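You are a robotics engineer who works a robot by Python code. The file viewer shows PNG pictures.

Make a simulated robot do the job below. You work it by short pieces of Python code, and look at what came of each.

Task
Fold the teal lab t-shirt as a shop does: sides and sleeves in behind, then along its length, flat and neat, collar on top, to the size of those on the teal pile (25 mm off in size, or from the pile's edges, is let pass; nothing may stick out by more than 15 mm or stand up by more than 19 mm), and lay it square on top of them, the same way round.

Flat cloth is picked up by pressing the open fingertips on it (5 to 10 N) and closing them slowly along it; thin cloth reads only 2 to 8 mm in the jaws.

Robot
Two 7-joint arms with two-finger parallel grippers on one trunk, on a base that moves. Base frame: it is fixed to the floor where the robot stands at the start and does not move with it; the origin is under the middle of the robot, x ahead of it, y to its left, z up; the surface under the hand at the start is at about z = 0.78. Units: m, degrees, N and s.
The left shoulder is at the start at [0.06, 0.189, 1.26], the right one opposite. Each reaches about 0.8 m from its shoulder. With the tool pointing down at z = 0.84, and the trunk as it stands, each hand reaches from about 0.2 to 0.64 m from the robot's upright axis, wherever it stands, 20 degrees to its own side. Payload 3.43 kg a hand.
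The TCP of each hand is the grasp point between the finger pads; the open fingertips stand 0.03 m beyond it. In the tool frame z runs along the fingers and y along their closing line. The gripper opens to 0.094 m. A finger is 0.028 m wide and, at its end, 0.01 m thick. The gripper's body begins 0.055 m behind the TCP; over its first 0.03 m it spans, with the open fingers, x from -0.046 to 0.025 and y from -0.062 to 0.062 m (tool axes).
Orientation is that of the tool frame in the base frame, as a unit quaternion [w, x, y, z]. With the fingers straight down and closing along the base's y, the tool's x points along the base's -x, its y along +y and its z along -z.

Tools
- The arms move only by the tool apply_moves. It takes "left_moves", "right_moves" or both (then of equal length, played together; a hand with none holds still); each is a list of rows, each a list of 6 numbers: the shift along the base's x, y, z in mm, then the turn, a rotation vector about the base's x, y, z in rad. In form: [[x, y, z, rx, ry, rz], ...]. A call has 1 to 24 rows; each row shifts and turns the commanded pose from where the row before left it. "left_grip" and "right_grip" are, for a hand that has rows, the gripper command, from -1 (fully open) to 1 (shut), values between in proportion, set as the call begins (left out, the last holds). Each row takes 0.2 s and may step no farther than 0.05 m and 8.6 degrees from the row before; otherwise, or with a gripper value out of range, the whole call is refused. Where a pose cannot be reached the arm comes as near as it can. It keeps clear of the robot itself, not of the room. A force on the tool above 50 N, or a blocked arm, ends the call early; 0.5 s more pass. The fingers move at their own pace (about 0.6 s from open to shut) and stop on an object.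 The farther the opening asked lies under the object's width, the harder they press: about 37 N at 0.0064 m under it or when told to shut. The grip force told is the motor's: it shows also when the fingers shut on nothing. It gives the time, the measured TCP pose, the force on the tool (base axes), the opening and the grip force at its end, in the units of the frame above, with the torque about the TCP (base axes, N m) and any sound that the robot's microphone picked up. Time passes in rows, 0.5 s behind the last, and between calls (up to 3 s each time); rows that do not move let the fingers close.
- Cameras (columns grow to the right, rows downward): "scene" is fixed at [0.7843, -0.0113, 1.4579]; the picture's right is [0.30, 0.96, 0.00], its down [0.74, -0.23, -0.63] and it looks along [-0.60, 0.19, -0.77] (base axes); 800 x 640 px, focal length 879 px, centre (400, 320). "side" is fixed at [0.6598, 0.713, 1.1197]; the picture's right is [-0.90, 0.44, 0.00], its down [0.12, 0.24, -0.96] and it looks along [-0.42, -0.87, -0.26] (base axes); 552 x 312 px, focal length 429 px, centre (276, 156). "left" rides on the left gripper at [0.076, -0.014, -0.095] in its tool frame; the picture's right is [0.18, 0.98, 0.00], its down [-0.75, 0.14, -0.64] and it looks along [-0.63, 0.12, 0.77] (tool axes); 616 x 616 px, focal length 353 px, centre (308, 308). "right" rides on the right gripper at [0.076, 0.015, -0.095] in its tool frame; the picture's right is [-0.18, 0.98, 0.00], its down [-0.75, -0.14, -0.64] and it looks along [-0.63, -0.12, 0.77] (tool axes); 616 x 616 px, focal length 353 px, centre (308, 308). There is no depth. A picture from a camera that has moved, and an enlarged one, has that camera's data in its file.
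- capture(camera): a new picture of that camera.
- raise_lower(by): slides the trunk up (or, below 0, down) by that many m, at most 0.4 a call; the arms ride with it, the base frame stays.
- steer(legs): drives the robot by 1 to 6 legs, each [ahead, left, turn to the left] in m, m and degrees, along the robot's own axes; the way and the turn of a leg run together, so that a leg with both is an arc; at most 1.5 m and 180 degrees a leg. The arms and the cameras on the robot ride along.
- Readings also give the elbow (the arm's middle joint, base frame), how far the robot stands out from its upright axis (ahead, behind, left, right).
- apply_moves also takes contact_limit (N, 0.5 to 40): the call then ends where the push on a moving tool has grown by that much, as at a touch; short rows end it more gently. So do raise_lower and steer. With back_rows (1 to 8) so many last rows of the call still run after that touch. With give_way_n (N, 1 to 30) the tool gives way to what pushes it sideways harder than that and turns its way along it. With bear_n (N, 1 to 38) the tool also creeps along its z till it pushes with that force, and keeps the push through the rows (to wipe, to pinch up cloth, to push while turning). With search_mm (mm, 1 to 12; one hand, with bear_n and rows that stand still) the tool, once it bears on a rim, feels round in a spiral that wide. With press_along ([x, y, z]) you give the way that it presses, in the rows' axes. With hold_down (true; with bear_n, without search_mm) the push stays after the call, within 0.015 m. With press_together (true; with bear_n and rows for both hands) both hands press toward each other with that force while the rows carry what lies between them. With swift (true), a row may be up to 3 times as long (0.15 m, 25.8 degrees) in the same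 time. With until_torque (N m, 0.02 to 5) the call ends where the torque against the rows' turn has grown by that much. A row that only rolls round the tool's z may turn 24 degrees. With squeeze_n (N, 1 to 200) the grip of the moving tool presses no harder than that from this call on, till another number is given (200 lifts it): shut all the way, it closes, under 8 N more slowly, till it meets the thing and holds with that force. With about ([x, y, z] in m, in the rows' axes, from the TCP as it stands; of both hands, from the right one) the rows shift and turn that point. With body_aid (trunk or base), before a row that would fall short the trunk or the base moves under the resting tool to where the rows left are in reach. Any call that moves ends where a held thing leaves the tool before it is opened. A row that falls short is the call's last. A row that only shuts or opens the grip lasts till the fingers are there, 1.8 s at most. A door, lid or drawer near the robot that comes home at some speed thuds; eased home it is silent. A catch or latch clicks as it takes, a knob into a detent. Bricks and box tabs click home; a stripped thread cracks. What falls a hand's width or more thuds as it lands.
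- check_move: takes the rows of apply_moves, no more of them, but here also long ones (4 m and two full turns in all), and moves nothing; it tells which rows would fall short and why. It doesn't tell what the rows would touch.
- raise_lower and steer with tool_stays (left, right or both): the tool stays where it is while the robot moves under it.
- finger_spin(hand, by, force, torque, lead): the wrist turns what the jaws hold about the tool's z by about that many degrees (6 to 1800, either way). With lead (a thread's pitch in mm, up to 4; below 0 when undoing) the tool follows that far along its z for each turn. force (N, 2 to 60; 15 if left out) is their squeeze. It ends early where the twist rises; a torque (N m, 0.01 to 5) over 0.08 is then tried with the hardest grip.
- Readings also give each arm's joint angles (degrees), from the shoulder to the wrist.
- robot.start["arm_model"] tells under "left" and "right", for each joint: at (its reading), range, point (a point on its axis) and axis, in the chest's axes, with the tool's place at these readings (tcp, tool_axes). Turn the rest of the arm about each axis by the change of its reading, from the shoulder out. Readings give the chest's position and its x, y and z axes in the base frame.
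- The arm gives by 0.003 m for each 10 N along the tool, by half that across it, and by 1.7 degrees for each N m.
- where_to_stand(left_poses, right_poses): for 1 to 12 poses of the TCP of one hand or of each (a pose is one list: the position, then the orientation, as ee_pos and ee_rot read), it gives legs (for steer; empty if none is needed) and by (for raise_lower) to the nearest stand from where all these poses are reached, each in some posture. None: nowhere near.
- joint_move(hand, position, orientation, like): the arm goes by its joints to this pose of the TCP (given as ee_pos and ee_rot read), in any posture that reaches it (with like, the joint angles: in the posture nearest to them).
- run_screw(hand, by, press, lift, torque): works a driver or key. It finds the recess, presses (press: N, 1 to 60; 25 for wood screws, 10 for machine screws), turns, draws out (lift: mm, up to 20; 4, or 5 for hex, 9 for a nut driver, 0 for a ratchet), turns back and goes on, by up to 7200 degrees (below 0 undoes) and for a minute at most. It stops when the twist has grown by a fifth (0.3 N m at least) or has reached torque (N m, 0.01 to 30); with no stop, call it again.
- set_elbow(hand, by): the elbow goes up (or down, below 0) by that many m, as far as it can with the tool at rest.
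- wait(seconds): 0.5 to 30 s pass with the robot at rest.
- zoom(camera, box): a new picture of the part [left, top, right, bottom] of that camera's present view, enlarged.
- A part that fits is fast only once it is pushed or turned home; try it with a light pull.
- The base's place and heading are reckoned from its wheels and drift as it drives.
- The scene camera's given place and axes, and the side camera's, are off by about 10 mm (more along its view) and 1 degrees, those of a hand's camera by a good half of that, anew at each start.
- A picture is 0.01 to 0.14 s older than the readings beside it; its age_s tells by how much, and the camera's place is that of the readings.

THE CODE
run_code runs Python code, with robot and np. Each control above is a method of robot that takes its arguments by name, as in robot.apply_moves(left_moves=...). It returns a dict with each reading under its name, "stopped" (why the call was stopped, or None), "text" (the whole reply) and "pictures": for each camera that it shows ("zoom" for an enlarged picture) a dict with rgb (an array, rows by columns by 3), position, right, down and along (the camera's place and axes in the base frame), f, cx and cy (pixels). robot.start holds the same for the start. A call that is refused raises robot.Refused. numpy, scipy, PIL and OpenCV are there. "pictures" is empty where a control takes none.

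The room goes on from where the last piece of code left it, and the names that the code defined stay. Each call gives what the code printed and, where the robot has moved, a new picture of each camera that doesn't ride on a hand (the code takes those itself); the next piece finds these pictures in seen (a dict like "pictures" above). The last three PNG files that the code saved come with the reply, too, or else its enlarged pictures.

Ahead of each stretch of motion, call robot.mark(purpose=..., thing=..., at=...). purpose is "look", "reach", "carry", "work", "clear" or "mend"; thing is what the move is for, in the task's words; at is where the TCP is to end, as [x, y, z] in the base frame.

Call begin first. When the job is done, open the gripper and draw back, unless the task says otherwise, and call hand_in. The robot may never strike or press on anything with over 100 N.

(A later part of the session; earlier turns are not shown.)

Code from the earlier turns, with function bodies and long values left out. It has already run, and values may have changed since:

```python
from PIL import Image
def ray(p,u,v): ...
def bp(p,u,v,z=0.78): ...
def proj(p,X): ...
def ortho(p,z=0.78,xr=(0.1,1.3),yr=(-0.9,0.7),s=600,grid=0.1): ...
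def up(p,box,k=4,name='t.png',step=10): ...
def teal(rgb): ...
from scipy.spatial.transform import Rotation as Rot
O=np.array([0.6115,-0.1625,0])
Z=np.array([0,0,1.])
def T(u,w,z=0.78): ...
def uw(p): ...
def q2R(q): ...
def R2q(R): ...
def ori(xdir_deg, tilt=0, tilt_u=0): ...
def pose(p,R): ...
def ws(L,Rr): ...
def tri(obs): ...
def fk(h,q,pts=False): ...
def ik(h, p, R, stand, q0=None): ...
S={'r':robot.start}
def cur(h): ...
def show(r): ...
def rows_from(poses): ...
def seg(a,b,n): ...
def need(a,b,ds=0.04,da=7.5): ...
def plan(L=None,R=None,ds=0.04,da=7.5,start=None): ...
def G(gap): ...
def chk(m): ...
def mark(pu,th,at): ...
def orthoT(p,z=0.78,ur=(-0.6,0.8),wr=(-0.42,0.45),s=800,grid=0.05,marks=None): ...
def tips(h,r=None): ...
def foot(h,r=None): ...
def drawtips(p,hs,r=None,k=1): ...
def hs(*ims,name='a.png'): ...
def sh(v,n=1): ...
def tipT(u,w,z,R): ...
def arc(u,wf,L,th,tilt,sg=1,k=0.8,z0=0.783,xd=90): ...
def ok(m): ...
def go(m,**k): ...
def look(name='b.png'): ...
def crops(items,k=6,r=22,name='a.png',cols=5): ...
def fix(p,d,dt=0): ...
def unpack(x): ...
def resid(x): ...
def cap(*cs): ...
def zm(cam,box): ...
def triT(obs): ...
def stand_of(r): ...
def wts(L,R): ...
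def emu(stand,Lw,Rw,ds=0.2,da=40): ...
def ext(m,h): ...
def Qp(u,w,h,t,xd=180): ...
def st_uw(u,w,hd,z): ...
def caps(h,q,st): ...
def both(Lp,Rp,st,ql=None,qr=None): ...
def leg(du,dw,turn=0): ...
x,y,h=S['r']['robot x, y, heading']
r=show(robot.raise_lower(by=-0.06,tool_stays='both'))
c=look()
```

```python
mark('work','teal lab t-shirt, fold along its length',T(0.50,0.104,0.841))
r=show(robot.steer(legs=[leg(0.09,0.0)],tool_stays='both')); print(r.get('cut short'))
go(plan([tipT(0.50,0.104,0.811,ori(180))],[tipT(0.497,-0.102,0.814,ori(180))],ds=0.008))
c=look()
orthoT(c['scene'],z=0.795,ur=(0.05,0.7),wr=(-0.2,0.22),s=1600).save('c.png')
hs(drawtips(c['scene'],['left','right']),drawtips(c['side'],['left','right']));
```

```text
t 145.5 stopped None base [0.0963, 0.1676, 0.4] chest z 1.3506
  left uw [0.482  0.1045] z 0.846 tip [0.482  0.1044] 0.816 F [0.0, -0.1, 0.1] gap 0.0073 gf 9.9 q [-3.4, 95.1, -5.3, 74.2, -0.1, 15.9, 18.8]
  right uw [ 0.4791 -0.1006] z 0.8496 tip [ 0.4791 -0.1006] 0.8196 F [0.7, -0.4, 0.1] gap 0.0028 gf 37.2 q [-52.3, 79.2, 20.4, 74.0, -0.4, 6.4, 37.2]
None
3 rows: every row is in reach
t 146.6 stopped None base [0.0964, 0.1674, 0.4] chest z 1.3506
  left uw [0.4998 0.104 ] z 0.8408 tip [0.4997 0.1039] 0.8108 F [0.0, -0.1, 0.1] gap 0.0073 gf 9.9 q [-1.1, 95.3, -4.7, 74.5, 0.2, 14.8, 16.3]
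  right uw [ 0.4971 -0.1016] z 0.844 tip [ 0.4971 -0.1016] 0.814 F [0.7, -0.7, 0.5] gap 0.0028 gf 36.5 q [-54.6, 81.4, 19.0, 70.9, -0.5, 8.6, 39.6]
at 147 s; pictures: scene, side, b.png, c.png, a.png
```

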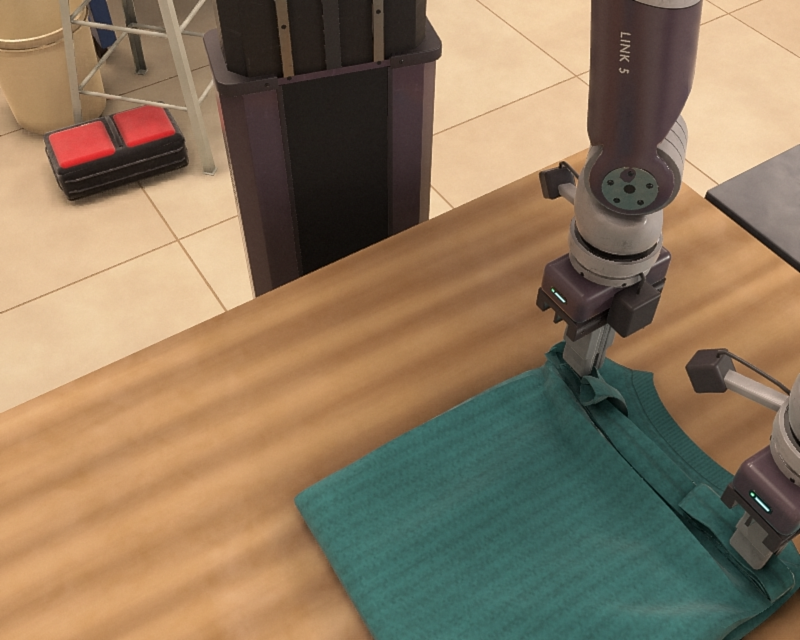

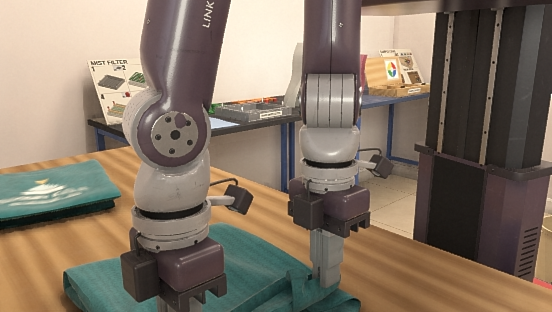

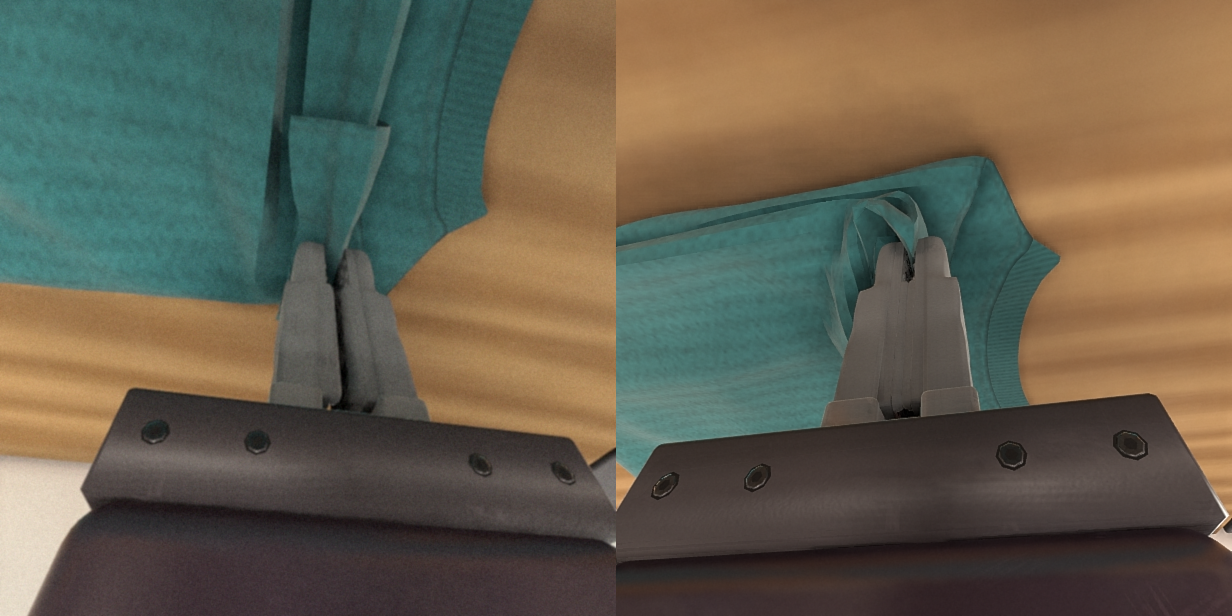

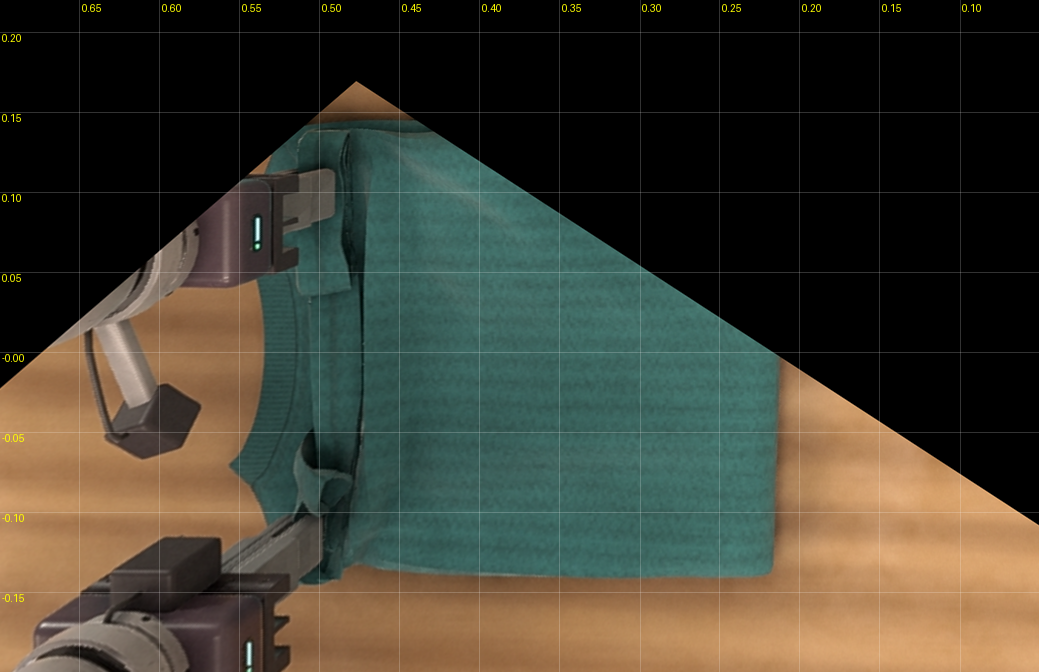

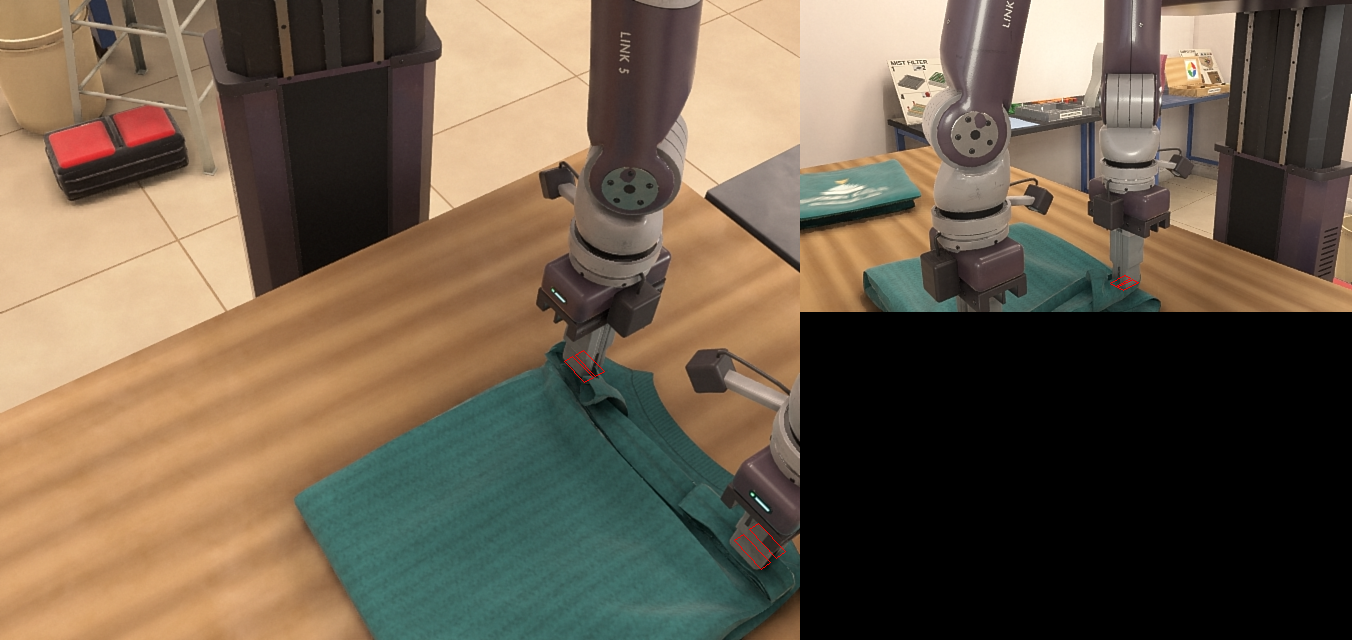

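```python
import inspect
show(S['r'])
print(S['r'].keys())
```

```text
t 146.6 stopped None base [0.0964, 0.1674, 0.4] chest z 1.3506
  left uw [0.4998 0.104 ] z 0.8408 tip [0.4997 0.1039] 0.8108 F [0.0, -0.1, 0.1] gap 0.0073 gf 9.9 q [-1.1, 95.3, -4.7, 74.5, 0.2, 14.8, 16.3]
  right uw [ 0.4971 -0.1016] z 0.844 tip [ 0.4971 -0.1016] 0.814 F [0.7, -0.7, 0.5] gap 0.0028 gf 36.5 q [-54.6, 81.4, 19.0, 70.9, -0.5, 8.6, 39.6]
dict_keys(['stopped', 'text', 'time_s', 'left_ee_pos', 'left_ee_rot', 'left_wrist_force', 'left_torque', 'left_finger_gap', 'left_gripper_force', 'left_joint angles', 'left_elbow', 'right_ee_pos', 'right_ee_rot', 'right_wrist_force', 'right_torque', 'right_finger_gap', 'right_gripper_force', 'right_joint angles', 'right_elbow', "left joints allow a turn about the tool's z of", "right joints allow a turn about the tool's z of", 'trunk travel left (down, up)', 'robot x, y, heading', 'stands out', 'chest position', 'chest axes', 'pictures'])
at 147 s; pictures: none, as the robot has not moved
```

```python
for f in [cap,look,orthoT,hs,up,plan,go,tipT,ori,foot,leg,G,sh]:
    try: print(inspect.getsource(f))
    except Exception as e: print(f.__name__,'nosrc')
P=cap('scene','side','left','right')
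print(type(P), P.keys() if isinstance(P,dict) else len(P))
```

```text
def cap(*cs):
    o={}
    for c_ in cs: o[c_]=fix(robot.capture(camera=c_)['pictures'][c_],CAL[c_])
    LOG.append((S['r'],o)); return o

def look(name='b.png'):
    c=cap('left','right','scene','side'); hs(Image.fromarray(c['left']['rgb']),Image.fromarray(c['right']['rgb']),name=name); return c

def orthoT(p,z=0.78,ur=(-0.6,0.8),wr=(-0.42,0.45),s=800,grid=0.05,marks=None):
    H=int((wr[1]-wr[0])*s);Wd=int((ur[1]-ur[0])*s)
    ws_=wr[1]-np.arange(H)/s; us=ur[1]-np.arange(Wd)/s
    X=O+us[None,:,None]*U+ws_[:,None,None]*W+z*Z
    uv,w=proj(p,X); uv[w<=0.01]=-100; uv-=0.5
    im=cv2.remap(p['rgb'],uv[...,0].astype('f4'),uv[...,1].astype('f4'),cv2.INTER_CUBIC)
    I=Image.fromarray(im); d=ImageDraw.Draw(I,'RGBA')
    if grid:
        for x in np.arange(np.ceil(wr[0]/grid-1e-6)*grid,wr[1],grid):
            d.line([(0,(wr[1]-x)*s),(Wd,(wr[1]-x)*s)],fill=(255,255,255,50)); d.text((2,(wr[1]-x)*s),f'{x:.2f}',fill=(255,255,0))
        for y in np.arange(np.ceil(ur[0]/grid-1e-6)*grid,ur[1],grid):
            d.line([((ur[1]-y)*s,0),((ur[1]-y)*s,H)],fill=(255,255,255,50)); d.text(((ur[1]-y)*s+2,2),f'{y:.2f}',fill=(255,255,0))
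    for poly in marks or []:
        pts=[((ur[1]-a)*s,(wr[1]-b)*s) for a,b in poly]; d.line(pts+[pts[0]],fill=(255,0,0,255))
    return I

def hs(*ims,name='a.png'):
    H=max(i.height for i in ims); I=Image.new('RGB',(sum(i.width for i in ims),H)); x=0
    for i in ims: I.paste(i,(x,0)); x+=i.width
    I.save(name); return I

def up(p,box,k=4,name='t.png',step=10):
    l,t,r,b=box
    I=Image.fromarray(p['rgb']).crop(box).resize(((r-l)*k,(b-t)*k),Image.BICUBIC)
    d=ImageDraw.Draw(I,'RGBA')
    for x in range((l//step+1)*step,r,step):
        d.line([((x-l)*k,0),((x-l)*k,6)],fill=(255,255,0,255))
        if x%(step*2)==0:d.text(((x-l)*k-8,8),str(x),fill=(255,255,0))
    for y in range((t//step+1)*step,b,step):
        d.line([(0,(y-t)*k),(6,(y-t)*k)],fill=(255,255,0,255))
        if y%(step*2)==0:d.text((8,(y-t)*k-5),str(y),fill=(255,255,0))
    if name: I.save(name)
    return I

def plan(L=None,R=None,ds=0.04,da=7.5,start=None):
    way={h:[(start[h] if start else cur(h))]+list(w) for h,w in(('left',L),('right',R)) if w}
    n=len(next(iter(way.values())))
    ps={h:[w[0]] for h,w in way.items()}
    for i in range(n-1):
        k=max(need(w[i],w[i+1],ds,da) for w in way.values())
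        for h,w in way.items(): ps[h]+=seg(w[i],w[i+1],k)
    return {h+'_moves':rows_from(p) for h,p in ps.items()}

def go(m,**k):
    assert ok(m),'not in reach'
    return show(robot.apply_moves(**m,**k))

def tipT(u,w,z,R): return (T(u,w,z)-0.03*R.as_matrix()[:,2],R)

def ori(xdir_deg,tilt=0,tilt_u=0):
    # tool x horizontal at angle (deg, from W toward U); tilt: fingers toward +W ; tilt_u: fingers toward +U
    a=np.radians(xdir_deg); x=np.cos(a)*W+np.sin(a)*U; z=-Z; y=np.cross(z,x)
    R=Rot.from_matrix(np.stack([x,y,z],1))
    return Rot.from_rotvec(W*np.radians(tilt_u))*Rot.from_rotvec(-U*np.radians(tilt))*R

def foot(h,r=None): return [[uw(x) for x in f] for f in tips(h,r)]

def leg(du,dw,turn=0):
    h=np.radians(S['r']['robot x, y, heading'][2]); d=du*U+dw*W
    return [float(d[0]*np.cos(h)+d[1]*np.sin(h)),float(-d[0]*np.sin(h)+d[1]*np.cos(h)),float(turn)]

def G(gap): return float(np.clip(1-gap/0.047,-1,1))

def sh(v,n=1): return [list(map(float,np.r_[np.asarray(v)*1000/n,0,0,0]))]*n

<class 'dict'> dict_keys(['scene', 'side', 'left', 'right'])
at 147 s; pictures: none, as the robot has not moved
```

```python
hs(Image.fromarray(P['left']['rgb']),Image.fromarray(P['right']['rgb']),name='a.png')
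hs(Image.fromarray(P['scene']['rgb']),Image.fromarray(P['side']['rgb']),name='b.png')
z=zm('side',[0,60,400,312])
print(type(z))
```

```text
<class 'dict'>
at 147 s; pictures: a.png, b.png
```

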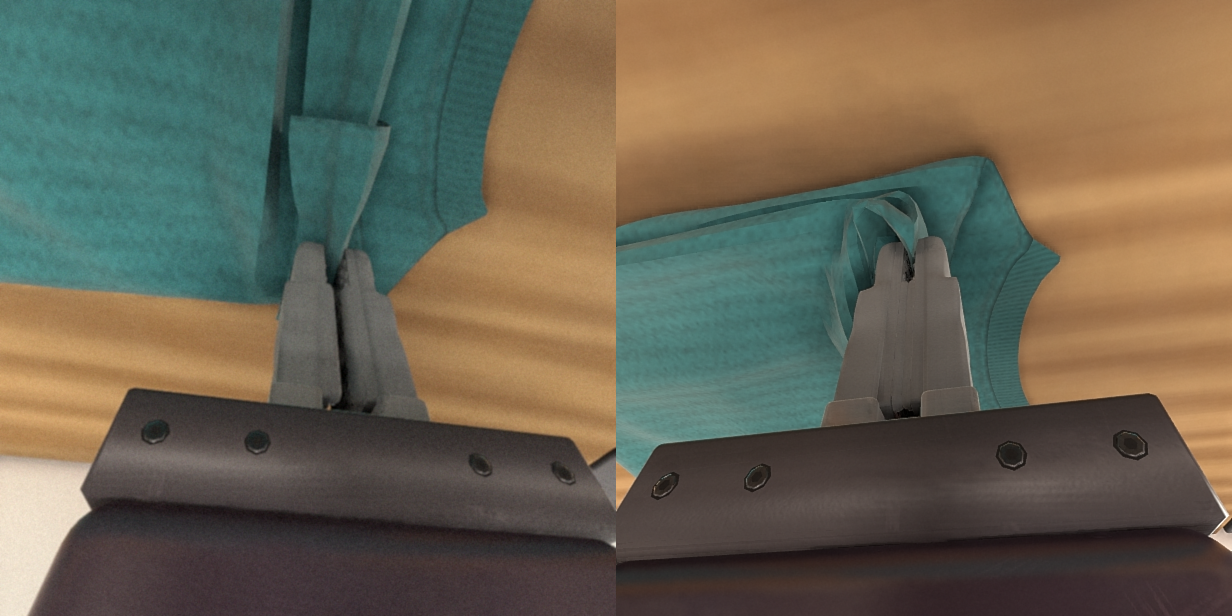

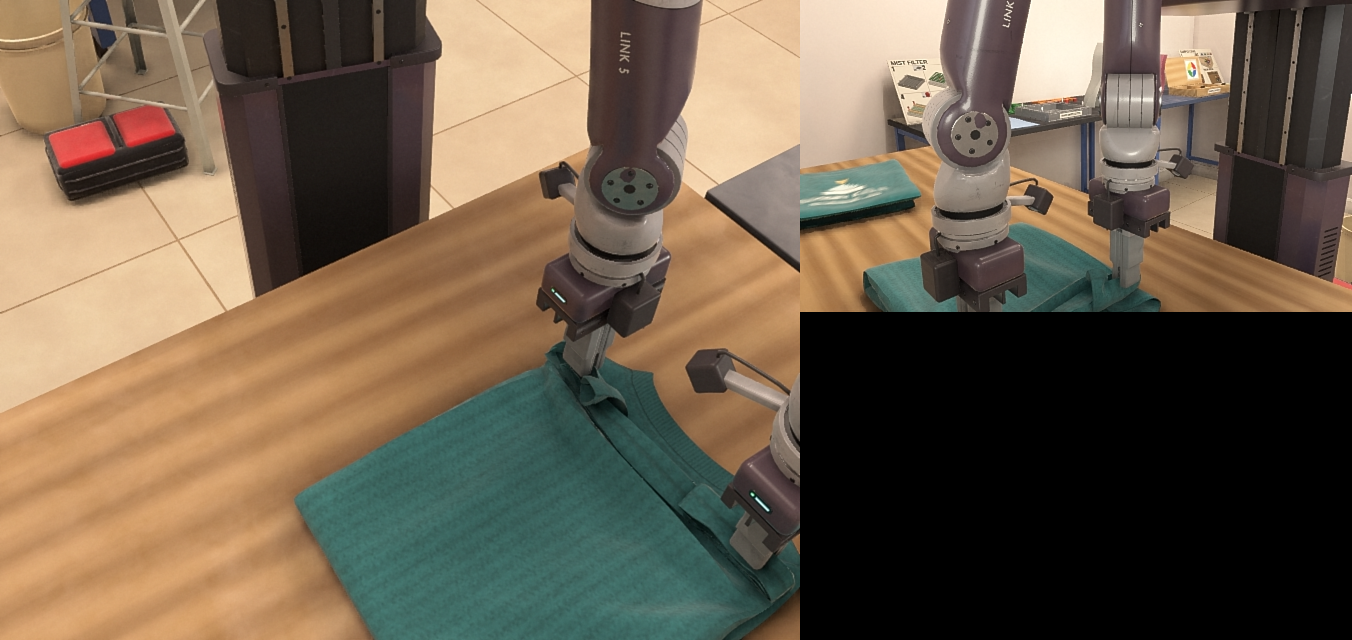

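```python
z1=zm('scene',[500,320,800,640]); z2=zm('side',[240,220,400,312]); z3=zm('left',[200,0,460,320]); z4=zm('right',[170,140,400,380])
hs(Image.fromarray(z1['rgb']),Image.fromarray(z2['rgb']),name='a.png')
hs(Image.fromarray(z3['rgb']),Image.fromarray(z4['rgb']),name='b.png')
```

```text
at 147 s; pictures: a.png, b.png
```

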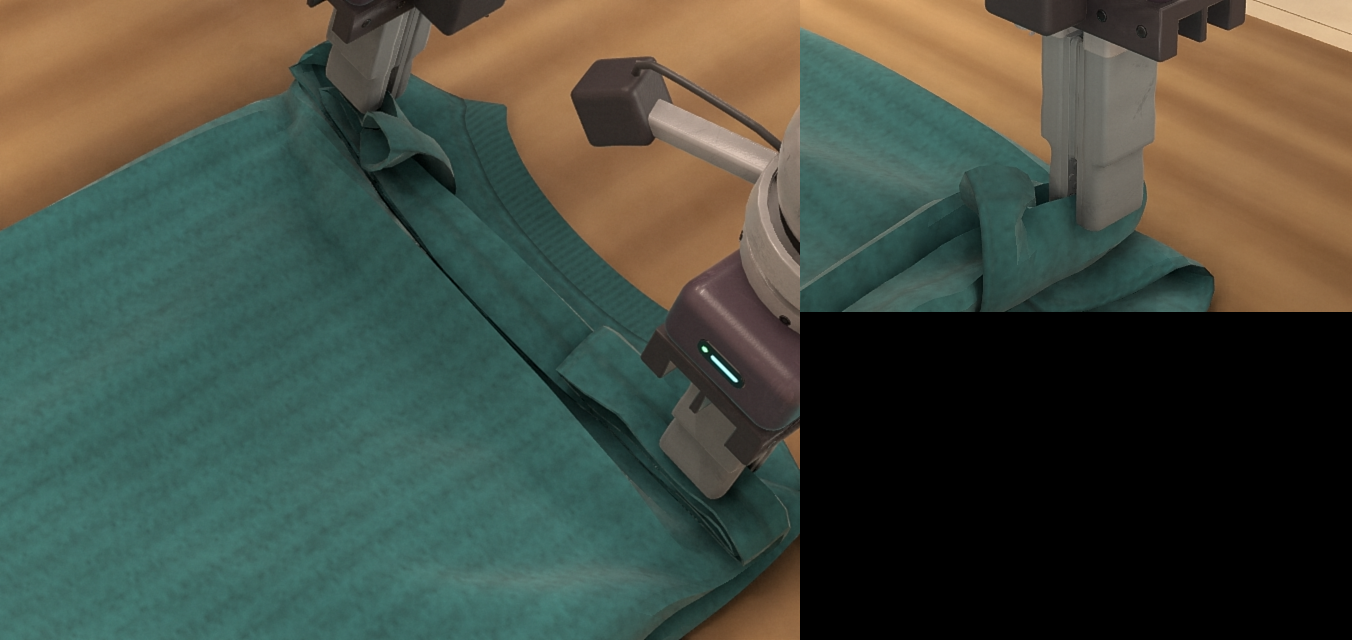

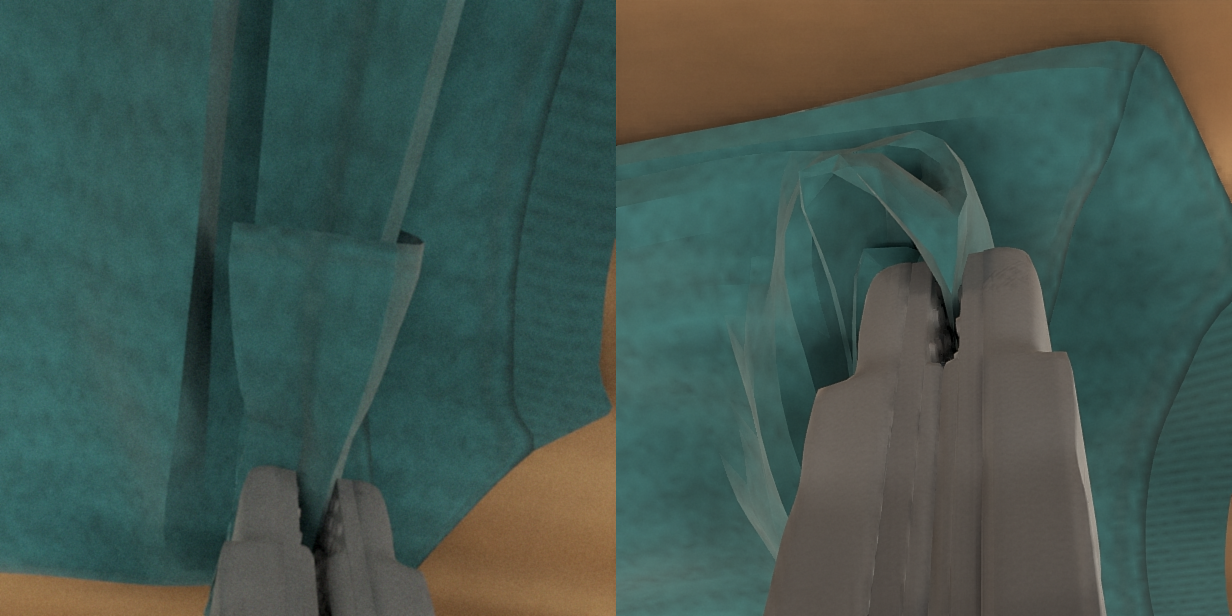

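```python
R0=ori(180)
Lw=[tipT(0.520,0.104,0.810,R0),tipT(0.540,0.104,0.810,R0),tipT(0.548,0.104,0.825,R0),tipT(0.53,0.104,0.87,R0)]
Rw=[tipT(0.517,-0.102,0.811,R0),tipT(0.537,-0.102,0.810,R0),tipT(0.545,-0.102,0.825,R0),tipT(0.53,-0.102,0.87,R0)]
m=plan(Lw,Rw,ds=0.025)
print(len(m['left_moves']),ok(m))
mark('clear','teal lab t-shirt',Lw[-1][0])
r=go(m,left_grip=G(0.028),right_grip=G(0.024),squeeze_n=200)
c=look()
z1=zm('scene',[500,320,800,640]); z2=zm('side',[200,200,400,312])
hs(Image.fromarray(z1['rgb']),Image.fromarray(z2['rgb']),name='a.png')
```

```text
5 rows: every row is in reach
5 True
5 rows: every row is in reach
t 148.1 stopped None base [0.0964, 0.1674, 0.4] chest z 1.3505
  left uw [0.5299 0.104 ] z 0.9004 tip [0.53   0.1041] 0.8704 F [0.2, 0.3, 0.1] gap 0.0283 gf 0.1 q [2.7, 82.4, -1.8, 87.1, -1.6, 12.0, 14.7]
  right uw [ 0.5296 -0.103 ] z 0.8998 tip [ 0.5296 -0.103 ] 0.8698 F [0.2, -0.1, 0.1] gap 0.0238 gf 0.1 q [-58.3, 72.2, 18.9, 76.3, -0.2, 12.5, 42.9]
at 148 s; pictures: scene, side, b.png, a.png
```

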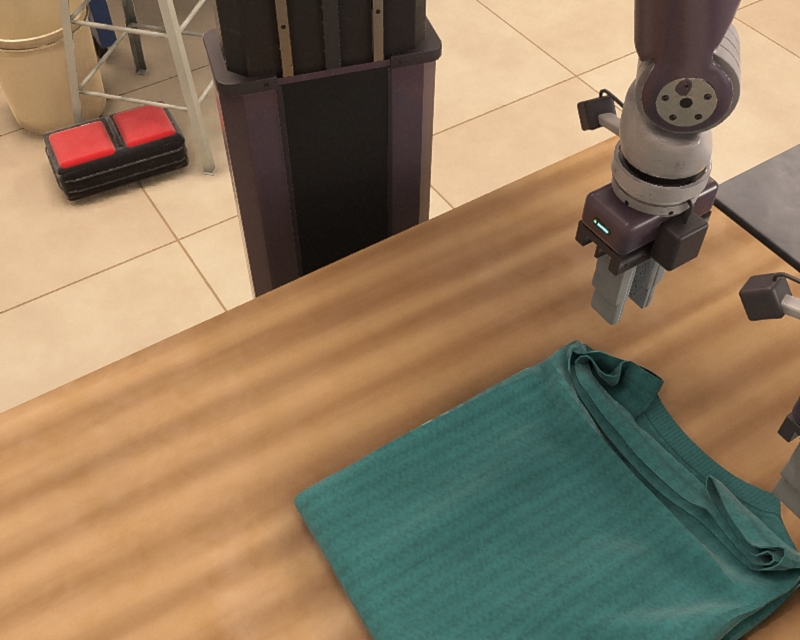

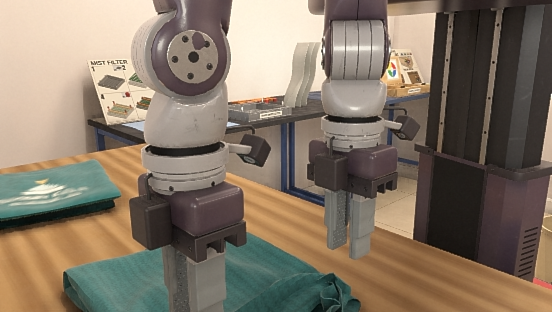

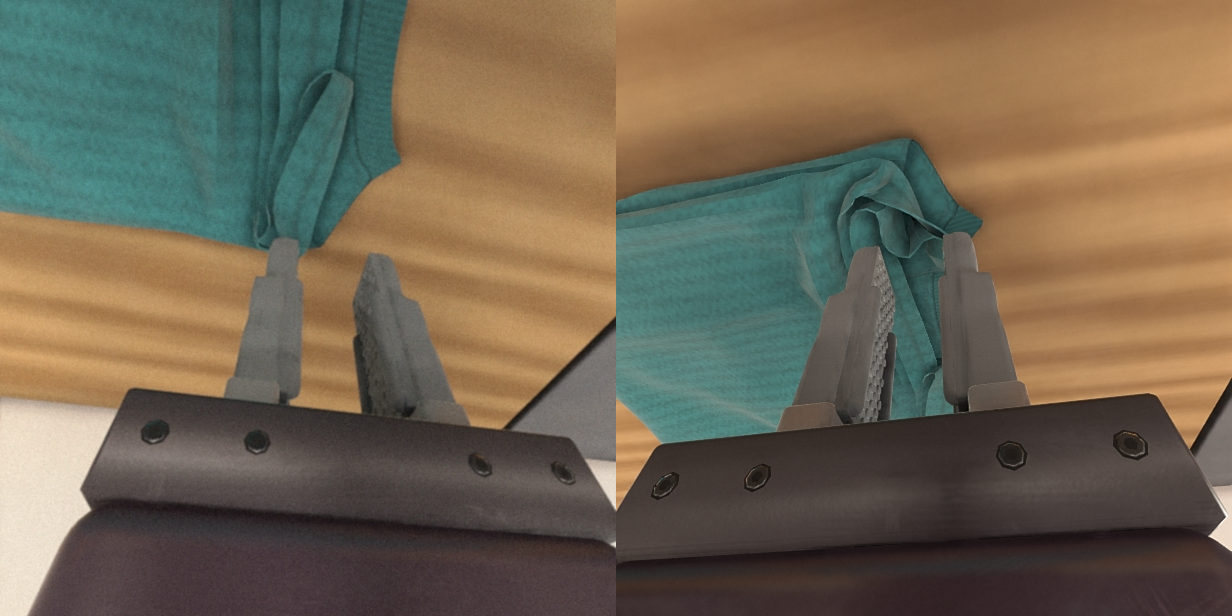

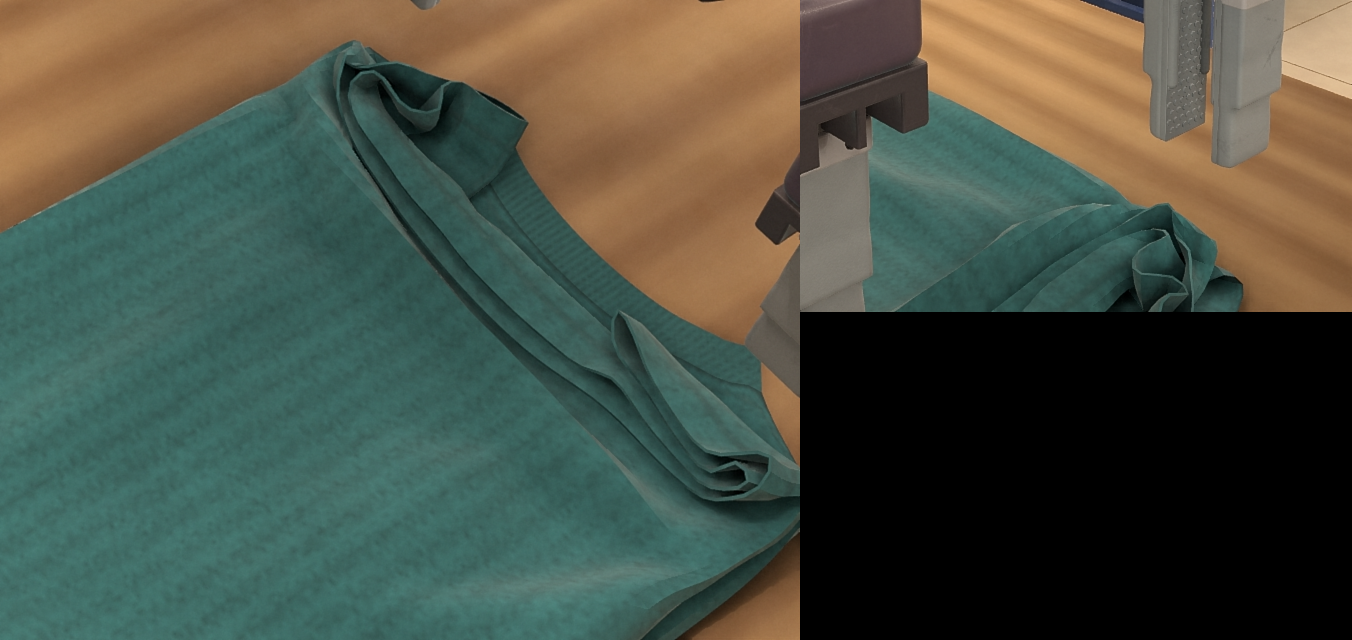

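```python
zl=zm('left',[180,0,440,270]); zr=zm('right',[150,120,400,400])
hs(Image.fromarray(zl['rgb']),Image.fromarray(zr['rgb']),name='b.png')
ims=[orthoT(p,z=0.80,ur=(0.40,0.60),wr=(-0.17,0.17),s=2000,grid=0.02) for p in (c['left'],c['right'],z1)]
hs(*ims,name='a.png')
for k,p in (('l',zl),('r',zr),('s',z1),('side',z2)): print(k,np.round(uw(p['position']),3),round(p['position'][2],3),p['rgb'].shape)
```

```text
l [0.506 0.019] 0.997 (616, 616, 3)
r [ 0.547 -0.183] 0.992 (616, 616, 3)
s [0.101 0.201] 1.45 (640, 800, 3)
side [0.817 0.274] 1.116 (312, 552, 3)
at 148 s; pictures: b.png, a.png
```

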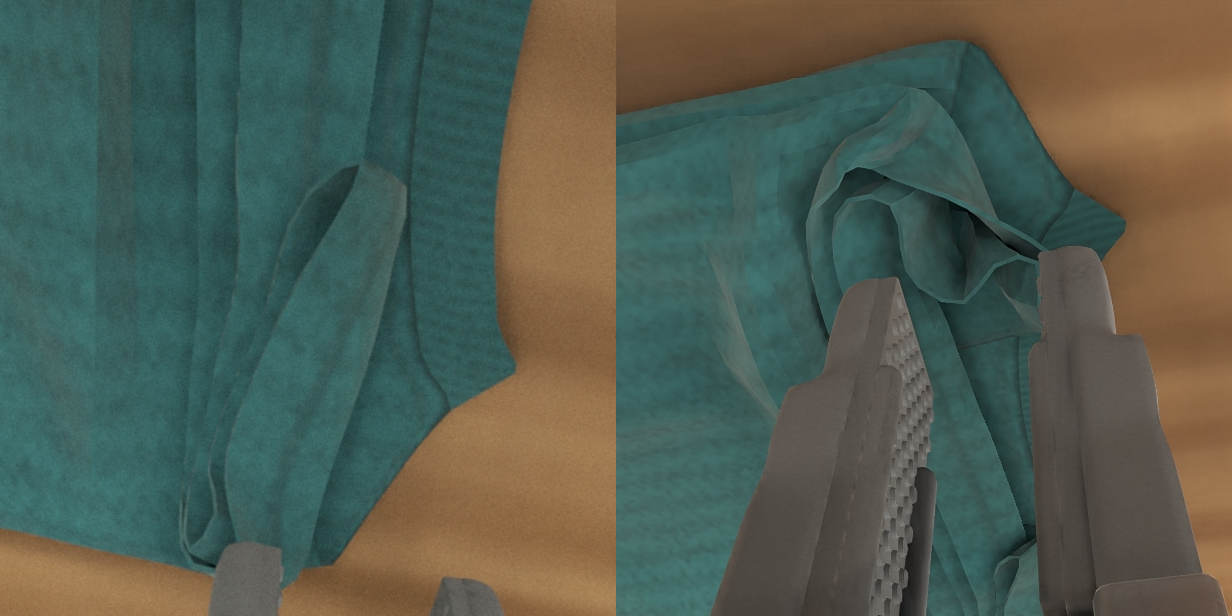

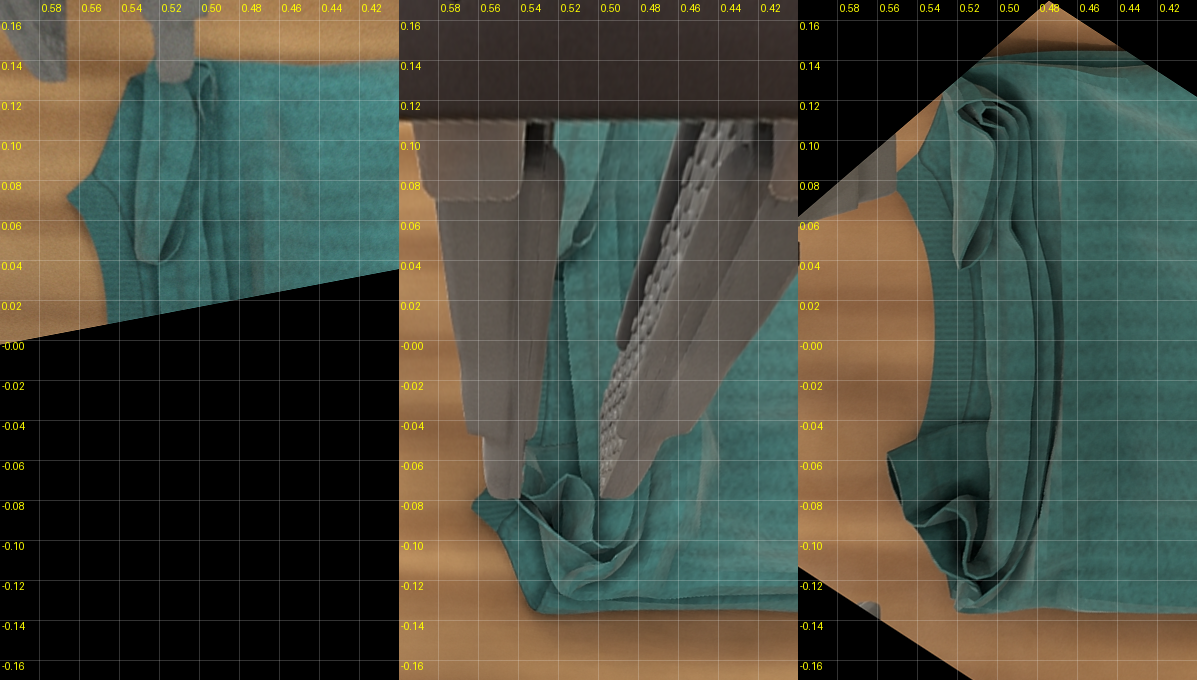

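```python
print(S['r']['text'])
ims=[orthoT(c['scene'],z=0.79,ur=(0.15,0.60),wr=(-0.2,0.2),s=1400,grid=0.05),orthoT(c['side'],z=0.79,ur=(0.15,0.60),wr=(-0.2,0.2),s=1400,grid=0.05)]
hs(*ims,name='a.png')
```

```text
time_s: 148.1
left_ee_pos: [0.5673, 0.3757, 0.9004]
left_ee_rot: [0.001, -0.14, 0.99, 0.002]
left_wrist_force: [0.2, 0.3, 0.1]
left_torque: [-0.05, 0.02, -0.01]
left_finger_gap: 0.0283
left_gripper_force: 0.1
left_joint angles: [2.7, 82.4, -1.8, 87.1, -1.6, 12.0, 14.7]
left_elbow: [0.474, 0.369, 1.3638]
right_ee_pos: [0.3682, 0.3191, 0.8998]
right_ee_rot: [0.0, -0.137, 0.991, 0.0]
right_wrist_force: [0.2, -0.1, 0.1]
right_torque: [0.01, 0.03, 0.0]
right_finger_gap: 0.0238
right_gripper_force: 0.1
right_joint angles: [-58.3, 72.2, 18.9, 76.3, -0.2, 12.5, 42.9]
right_elbow: [0.318, 0.2393, 1.3622]
left joints allow a turn about the tool's z of: [180.0, -160.0]
right joints allow a turn about the tool's z of: [130.0, -210.0]
trunk travel left (down, up): [-0.923, 0.067]
robot x, y, heading: [0.0964, 0.1674, 0.4]
stands out: [0.52, 0.26, 0.26, 0.28]
chest position: [0.0977, 0.1648, 1.3505]
chest axes: [[1.0, 0.0042, -0.0016], [-0.0042, 1.0, -0.001], [0.0016, 0.001, 1.0]]
at 148 s; pictures: a.png
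```

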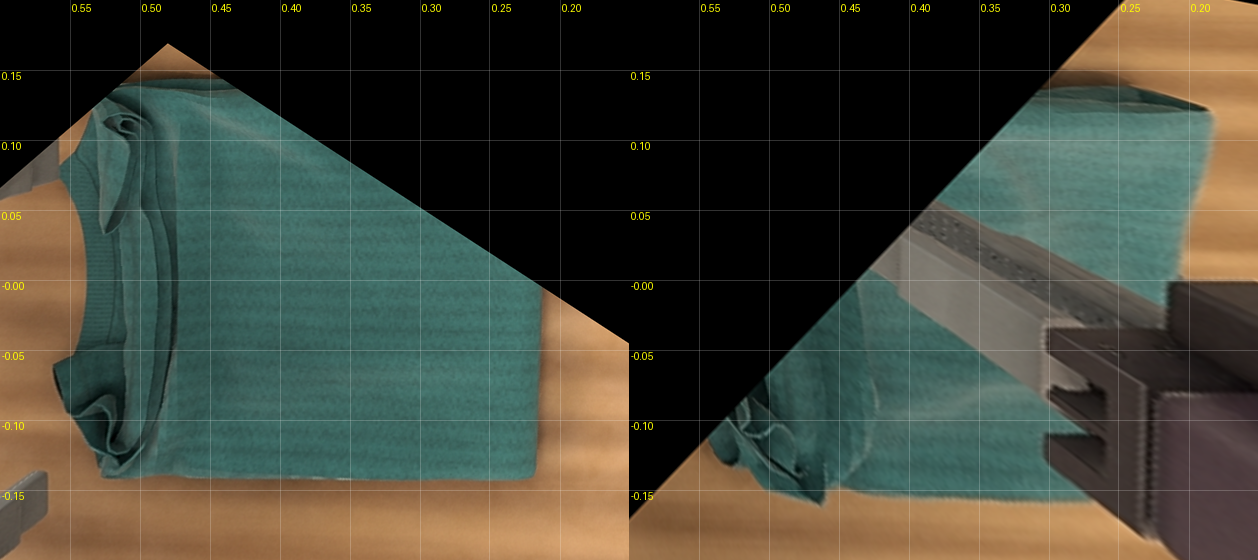

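```python
for st in [(0.30,-0.38,0,1.30),(0.26,-0.38,0,1.30),(0.26,-0.36,0,1.25),(0.26,-0.36,0,1.35),(0.22,-0.36,0,1.25)]:
    s=st_uw(*st); print(st)
    for tl in (15,25):
        Rg=ori(180,0,tl)
        both(tipT(0.222,0.10,0.787,Rg),tipT(0.225,-0.10,0.787,Rg),s)
print('high')
for st in [(0.26,-0.36,0,1.41)]:
    s=st_uw(*st)
    for (u,z,tl) in [(0.22,0.95,0),(0.22,1.05,0),(0.22,1.18,0),(0.15,1.18,0),(0.05,1.18,0),(0.05,1.18,-15),(0.1,1.18,-15),(0.0,1.18,-20)]:
        print(u,z,tl,end=''); Rg=ori(180,0,tl); both(tipT(u,0.09,z,Rg),tipT(u,-0.11,z,Rg),s)
```

```text
(0.3, -0.38, 0, 1.3)
  L [-23.  97.  -0.  52. -17.  42.  53.] 0.0 R [-29.  46.  90.  35.  66.  16. -51.] 0.0 min dist 0.173
  L [-27. 108. -12.  49. -22.  53.  58.] 10.1 R [-21.  52.  81.  42.  84.  25. -78.] 0.0 min dist 0.154
(0.26, -0.38, 0, 1.3)
  L [-20.  91.   5.  59. -21.  35.  54.] 0.0 R [-36.  48.  83.  39.  74.  15. -52.] 0.0 min dist 0.168
  L [-23. 101.  -1.  48. -25.  51.  58.] 0.0 R [-29.  51.  83.  38.  86.  24. -72.] 0.0 min dist 0.159
(0.26, -0.36, 0, 1.25)
  L [-21.  78.  10.  72. -23.  31.  58.] 0.0 R [-38.  30.  93.  47.  72.  15. -49.] 0.0 min dist 0.18
  L [-25.  85.   5.  64. -27.  46.  63.] 0.0 R [-30.  33.  93.  47.  88.  24. -72.] 0.0 min dist 0.174
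(0.26, -0.36, 0, 1.35)
  L [-21. 101.   4.  52. -21.  34.  56.] 0.0 R [-38.  61.  84.  26.  78.  14. -55.] 0.0 min dist 0.17
  L [-25. 113.  -4.  38. -24.  53.  58.] 0.0 R [-30.  65.  87.  19.  85.  24. -69.] 0.0 min dist 0.161
(0.22, -0.36, 0, 1.25)
  L [-17.  73.  17.  75. -29.  27.  59.] 0.0 R [-45.  32.  90.  45.  69.  14. -38.] 0.0 min dist 0.179
  L [-21.  80.  10.  70. -32.  40.  65.] 0.0 R [-38.  40.  77.  60. 106.  24. -83.] 0.0 min dist 0.154
high
0.22 0.95 0  L [-15.  72.  11.  86.   0.  11.  31.] 0.0 R [-49.  60.  30.  99.  -0.  -8.  33.] 0.0 min dist 0.099
0.22 1.05 0  L [-15.  56.  10.  98.   0.  16.  31.] 0.0 R [-49.  37.  34. 109.  17.   0.  16.] 0.0 min dist 0.13
0.22 1.18 0  L [-15.  38.   4. 107.   0.  31.  31.] 0.0 R [-49.  21.  17. 125.   0.  17.  33.] 0.0 min dist 0.162
0.15 1.18 0  L [-23.  44.   1.  97.   0.  37.  39.] 0.0 R [-36.  17.  18. 132.   0.  13.  20.] 0.0 min dist 0.165
0.05 1.18 0  L [-32.  57.  -4.  78.   0.  49.  47.] 0.0 R [-13.  16.  19. 135.  -0.  11.  -3.] 0.0 min dist 0.164
0.05 1.18 -15  L [-27.  49.   0.  90.  21.  32.  25.] 0.0 R [-27.   3.  41. 120. -39.  24.  49.] 0.0 min dist 0.166
0.1 1.18 -15  L [-22.  44.   3.  98.  26.  28.  15.] 0.0 R [-38.   9.  35. 121. -34.  25.  54.] 0.0 min dist 0.169
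0.0 1.18 -20  L [-29.  54.  -1.  84.  27.  32.  23.] 0.0 R [-20.  -1.  49. 116. -50.  27.  51.] 0.0 min dist 0.17
at 148 s; pictures: none, as the robot has not moved
```

```python
PF=np.array([-0.044,0.0825]); PA=np.array([-0.984,-0.177]); PA/=np.linalg.norm(PA); PB=np.array([PA[1],-PA[0]])
YAW=np.degrees(np.arctan2(-PA[1],-PA[0])); print(PB,YAW)
def oriP(t=0,yaw=None):
    y=YAW if yaw is None else yaw
    return Rot.from_rotvec(-Z*np.radians(y))*ori(180,0,t)
def tipP(a,b,z,t=0):
    q=PF+a*PA+b*PB; return tipT(q[0],q[1],z,oriP(t))
print(uw(O+oriP().as_matrix()[:,0][:3] if len(O)==3 else np.r_[O,0]+oriP().as_matrix()[:,0]))
for zc in (1.35,1.41):
  for st,ps in [((-0.19,-0.335),[(0.30,1.18,-15),(0.39,1.18,-15),(0.39,1.14,-20),(0.30,1.08,-20),(0.22,1.0,-20),(0.15,0.94,-20)]),((-0.03,-0.335),[(0.22,1.0,-20),(0.15,0.94,-20),(0.05,0.87,-25),(0.0,0.83,-30)]),((-0.11,-0.335),[(0.39,1.18,-25),(0.39,1.14,-25),(0.15,0.94,-20),(0.0,0.83,-30)])]:
    s=st_uw(*st,0,zc); print(st,zc)
    for a,z,t in ps:
        print(a,z,t,end=''); both(tipP(a,0.10,z,t),tipP(a,-0.10,z,t),s)
```

```text
[-0.177   0.9842] 10.197205571091251
[ 0.177  -0.9842]
(-0.19, -0.335) 1.35
0.3 1.18 -15  L [-21.  42.  -2.  93.  20.  42.  12.] 0.0 R [-41.  13.  15. 124. -20.  39.  52.] 0.0 min dist 0.14
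0.39 1.18 -15  L [-30.  51.  -5.  79.  17.  47.  25.] 0.0 R [-24.   6.  18. 131. -27.  33.  43.] 0.0 min dist 0.141
0.39 1.14 -20  L [-28.  53.  -2.  83.  27.  39.  13.] 0.0 R [-28.   9.  31. 123. -38.  31.  57.] 0.0 min dist 0.147
0.3 1.08 -20  L [-19.  50.   7.  91.  39.  30. -10.] 0.0 R [-44.  24.  32. 110. -32.  30.  68.] 0.0 min dist 0.136
0.22 1.0 -20  L [ -9.  52.  23.  83.  50.  26. -32.] 0.0 R [-54.  45.  28.  94. -27.  31.  73.] 0.0 min dist 0.115
0.15 0.94 -20  L [  1.  57.  31.  73.  52.  26. -44.] 0.0 R [-60.  64.  19.  79. -20.  36.  72.] 0.0 min dist 0.12
(-0.03, -0.335) 1.35
0.22 1.0 -20  L [-25.  73.   1.  68.  33.  32.   3.] 0.0 R [-28.  21.  63.  87. -48.  25.  69.] 0.0 min dist 0.144
0.15 0.94 -20  L [-18.  74.   8.  68.  43.  28. -15.] 0.0 R [-40.  41.  53.  78. -42.  25.  75.] 0.0 min dist 0.126
0.05 0.87 -25  L [ -4.  80.  20.  58.  56.  30. -41.] 0.0 R [-54.  76.  21.  69. -28.  37.  74.] 0.0 min dist 0.119
0.0 0.83 -30  L [  5.  91.  15.  51.  57.  37. -50.] 0.0 R [-59. 106. -12.  60. -22.  53.  71.] 1.6 min dist 0.151
(-0.11, -0.335) 1.35
0.39 1.18 -25  L [-33.  61.  -8.  67.  27.  48.  22.] 0.0 R [-15.   5.  26. 126. -45.  37.  49.] 0.0 min dist 0.135
0.39 1.14 -25  L [-33.  64.  -6.  67.  29.  44.  19.] 0.0 R [-15.   4.  39. 118. -50.  33.  56.] 0.0 min dist 0.136
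0.15 0.94 -20  L [ -9.  64.  22.  72.  50.  25. -32.] 0.0 R [-51.  53.  33.  83. -30.  28.  75.] 0.0 min dist 0.116
0.0 0.83 -30  L [ 16.  90.  15.  55.  52.  39. -57.] 0.0 R [-65. 107. -12.  53. -17.  53.  72.] 29.3 min dist 0.162
(-0.19, -0.335) 1.41
0.3 1.18 -15  L [-21.  48.   1.  92.  24.  34.   7.] 0.0 R [-41.  18.  25. 119. -26.  29.  59.] 0.0 min dist 0.145
0.39 1.18 -15  L [-30.  56.  -3.  79.  19.  40.  22.] 0.0 R [-24.   7.  37. 121. -36.  25.  53.] 0.0 min dist 0.149
0.39 1.14 -20  L [-28.  59.   1.  80.  32.  33.   8.] 0.0 R [-28.   8.  51. 109. -44.  27.  65.] 0.0 min dist 0.149
0.3 1.08 -20  L [-19.  56.  13.  84.  45.  26. -17.] 0.0 R [-44.  28.  46.  97. -37.  26.  74.] 0.0 min dist 0.13
0.22 1.0 -20  L [ -9.  59.  29.  71.  54.  24. -36.] 0.0 R [-54.  53.  33.  84. -29.  28.  76.] 0.0 min dist 0.112
0.15 0.94 -20  L [  1.  67.  33.  62.  53.  25. -46.] 0.0 R [-60.  75.  18.  71. -20.  35.  73.] 0.0 min dist 0.125
(-0.03, -0.335) 1.41
0.22 1.0 -20  L [-25.  82.   0.  60.  35.  31.   2.] 0.0 R [-28.  31.  68.  74. -53.  23.  75.] 0.0 min dist 0.138
0.15 0.94 -20  L [-18.  86.   7.  58.  43.  27. -15.] 0.0 R [-40.  52.  56.  66. -44.  24.  77.] 0.0 min dist 0.126
0.05 0.87 -25  L [ -4.  96.  12.  48.  53.  32. -38.] 0.0 R [-54.  90.  16.  58. -27.  38.  73.] 0.0 min dist 0.126
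0.0 0.83 -30  L [  5. 112.   2.  38.  51.  40. -43.] 0.0 R [-59. 118. -12.  45. -21.  53.  70.] 12.5 min dist 0.16
(-0.11, -0.335) 1.41
0.39 1.18 -25  L [-33.  66.  -5.  66.  30.  42.  18.] 0.0 R [-15.   4.  46. 114. -53.  32.  59.] 0.0 min dist 0.141
0.39 1.14 -25  L [-33.  70.  -4.  64.  32.  39.  15.] 0.0 R [-15.   4.  60. 103. -57.  30.  63.] 0.0 min dist 0.143
0.15 0.94 -20  L [ -9.  74.  23.  62.  52.  25. -33.] 0.0 R [-51.  64.  34.  73. -32.  27.  76.] 0.0 min dist 0.117
0.0 0.83 -30  L [ 16. 110.   4.  41.  47.  42. -51.] 0.0 R [-65. 118. -12.  39. -17.  53.  71.] 41.3 min dist 0.175
at 148 s; pictures: none, as the robot has not moved
```

```python
Rg=ori(180,0,11)
Lw=[tipT(0.224,0.100,0.835,Rg)]; Rw=[tipT(0.228,-0.100,0.835,Rg)]
print(emu(st_uw(0.26,-0.36,0,1.35),Lw+[tipT(0.224,0.100,0.785,ori(180,0,18))],Rw+[tipT(0.228,-0.100,0.785,ori(180,0,18))]))
mark('reach','teal lab t-shirt',Lw[-1][0])
b=S['r']['robot x, y, heading']; bu=uw(np.array([b[0],b[1],0])); print(bu)
r=show(robot.steer(legs=[leg(0.26-bu[0],-0.36-bu[1])]))
c=look()
```

```text
2 rows: right hand would fall short: row 2 (row 2: the arm would meet the robot's body; short by 0.015 m and 2.0 degrees; another posture of the arm reaches the last pose; with body_aid the robot looks for a place from which the rows are in reach)
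False
[ 0.4577 -0.4058]
t 150.9 stopped None base [0.1944, -0.0158, 0.5] chest z 1.3487
  left uw [0.3287 0.1481] z 0.8997 tip [0.3289 0.1481] 0.8697 F [0.1, 0.0, 0.0] gap 0.0283 gf 0.1 q [2.7, 84.1, -5.8, 89.5, -1.4, 12.0, 14.5]
  right uw [ 0.3281 -0.0581] z 0.8995 tip [ 0.3281 -0.0581] 0.8695 F [-0.1, -0.5, -0.1] gap 0.0238 gf 0.0 q [-58.2, 65.8, 32.6, 66.1, 0.0, 15.5, 42.7]
at 151 s; pictures: scene, side, b.png
```

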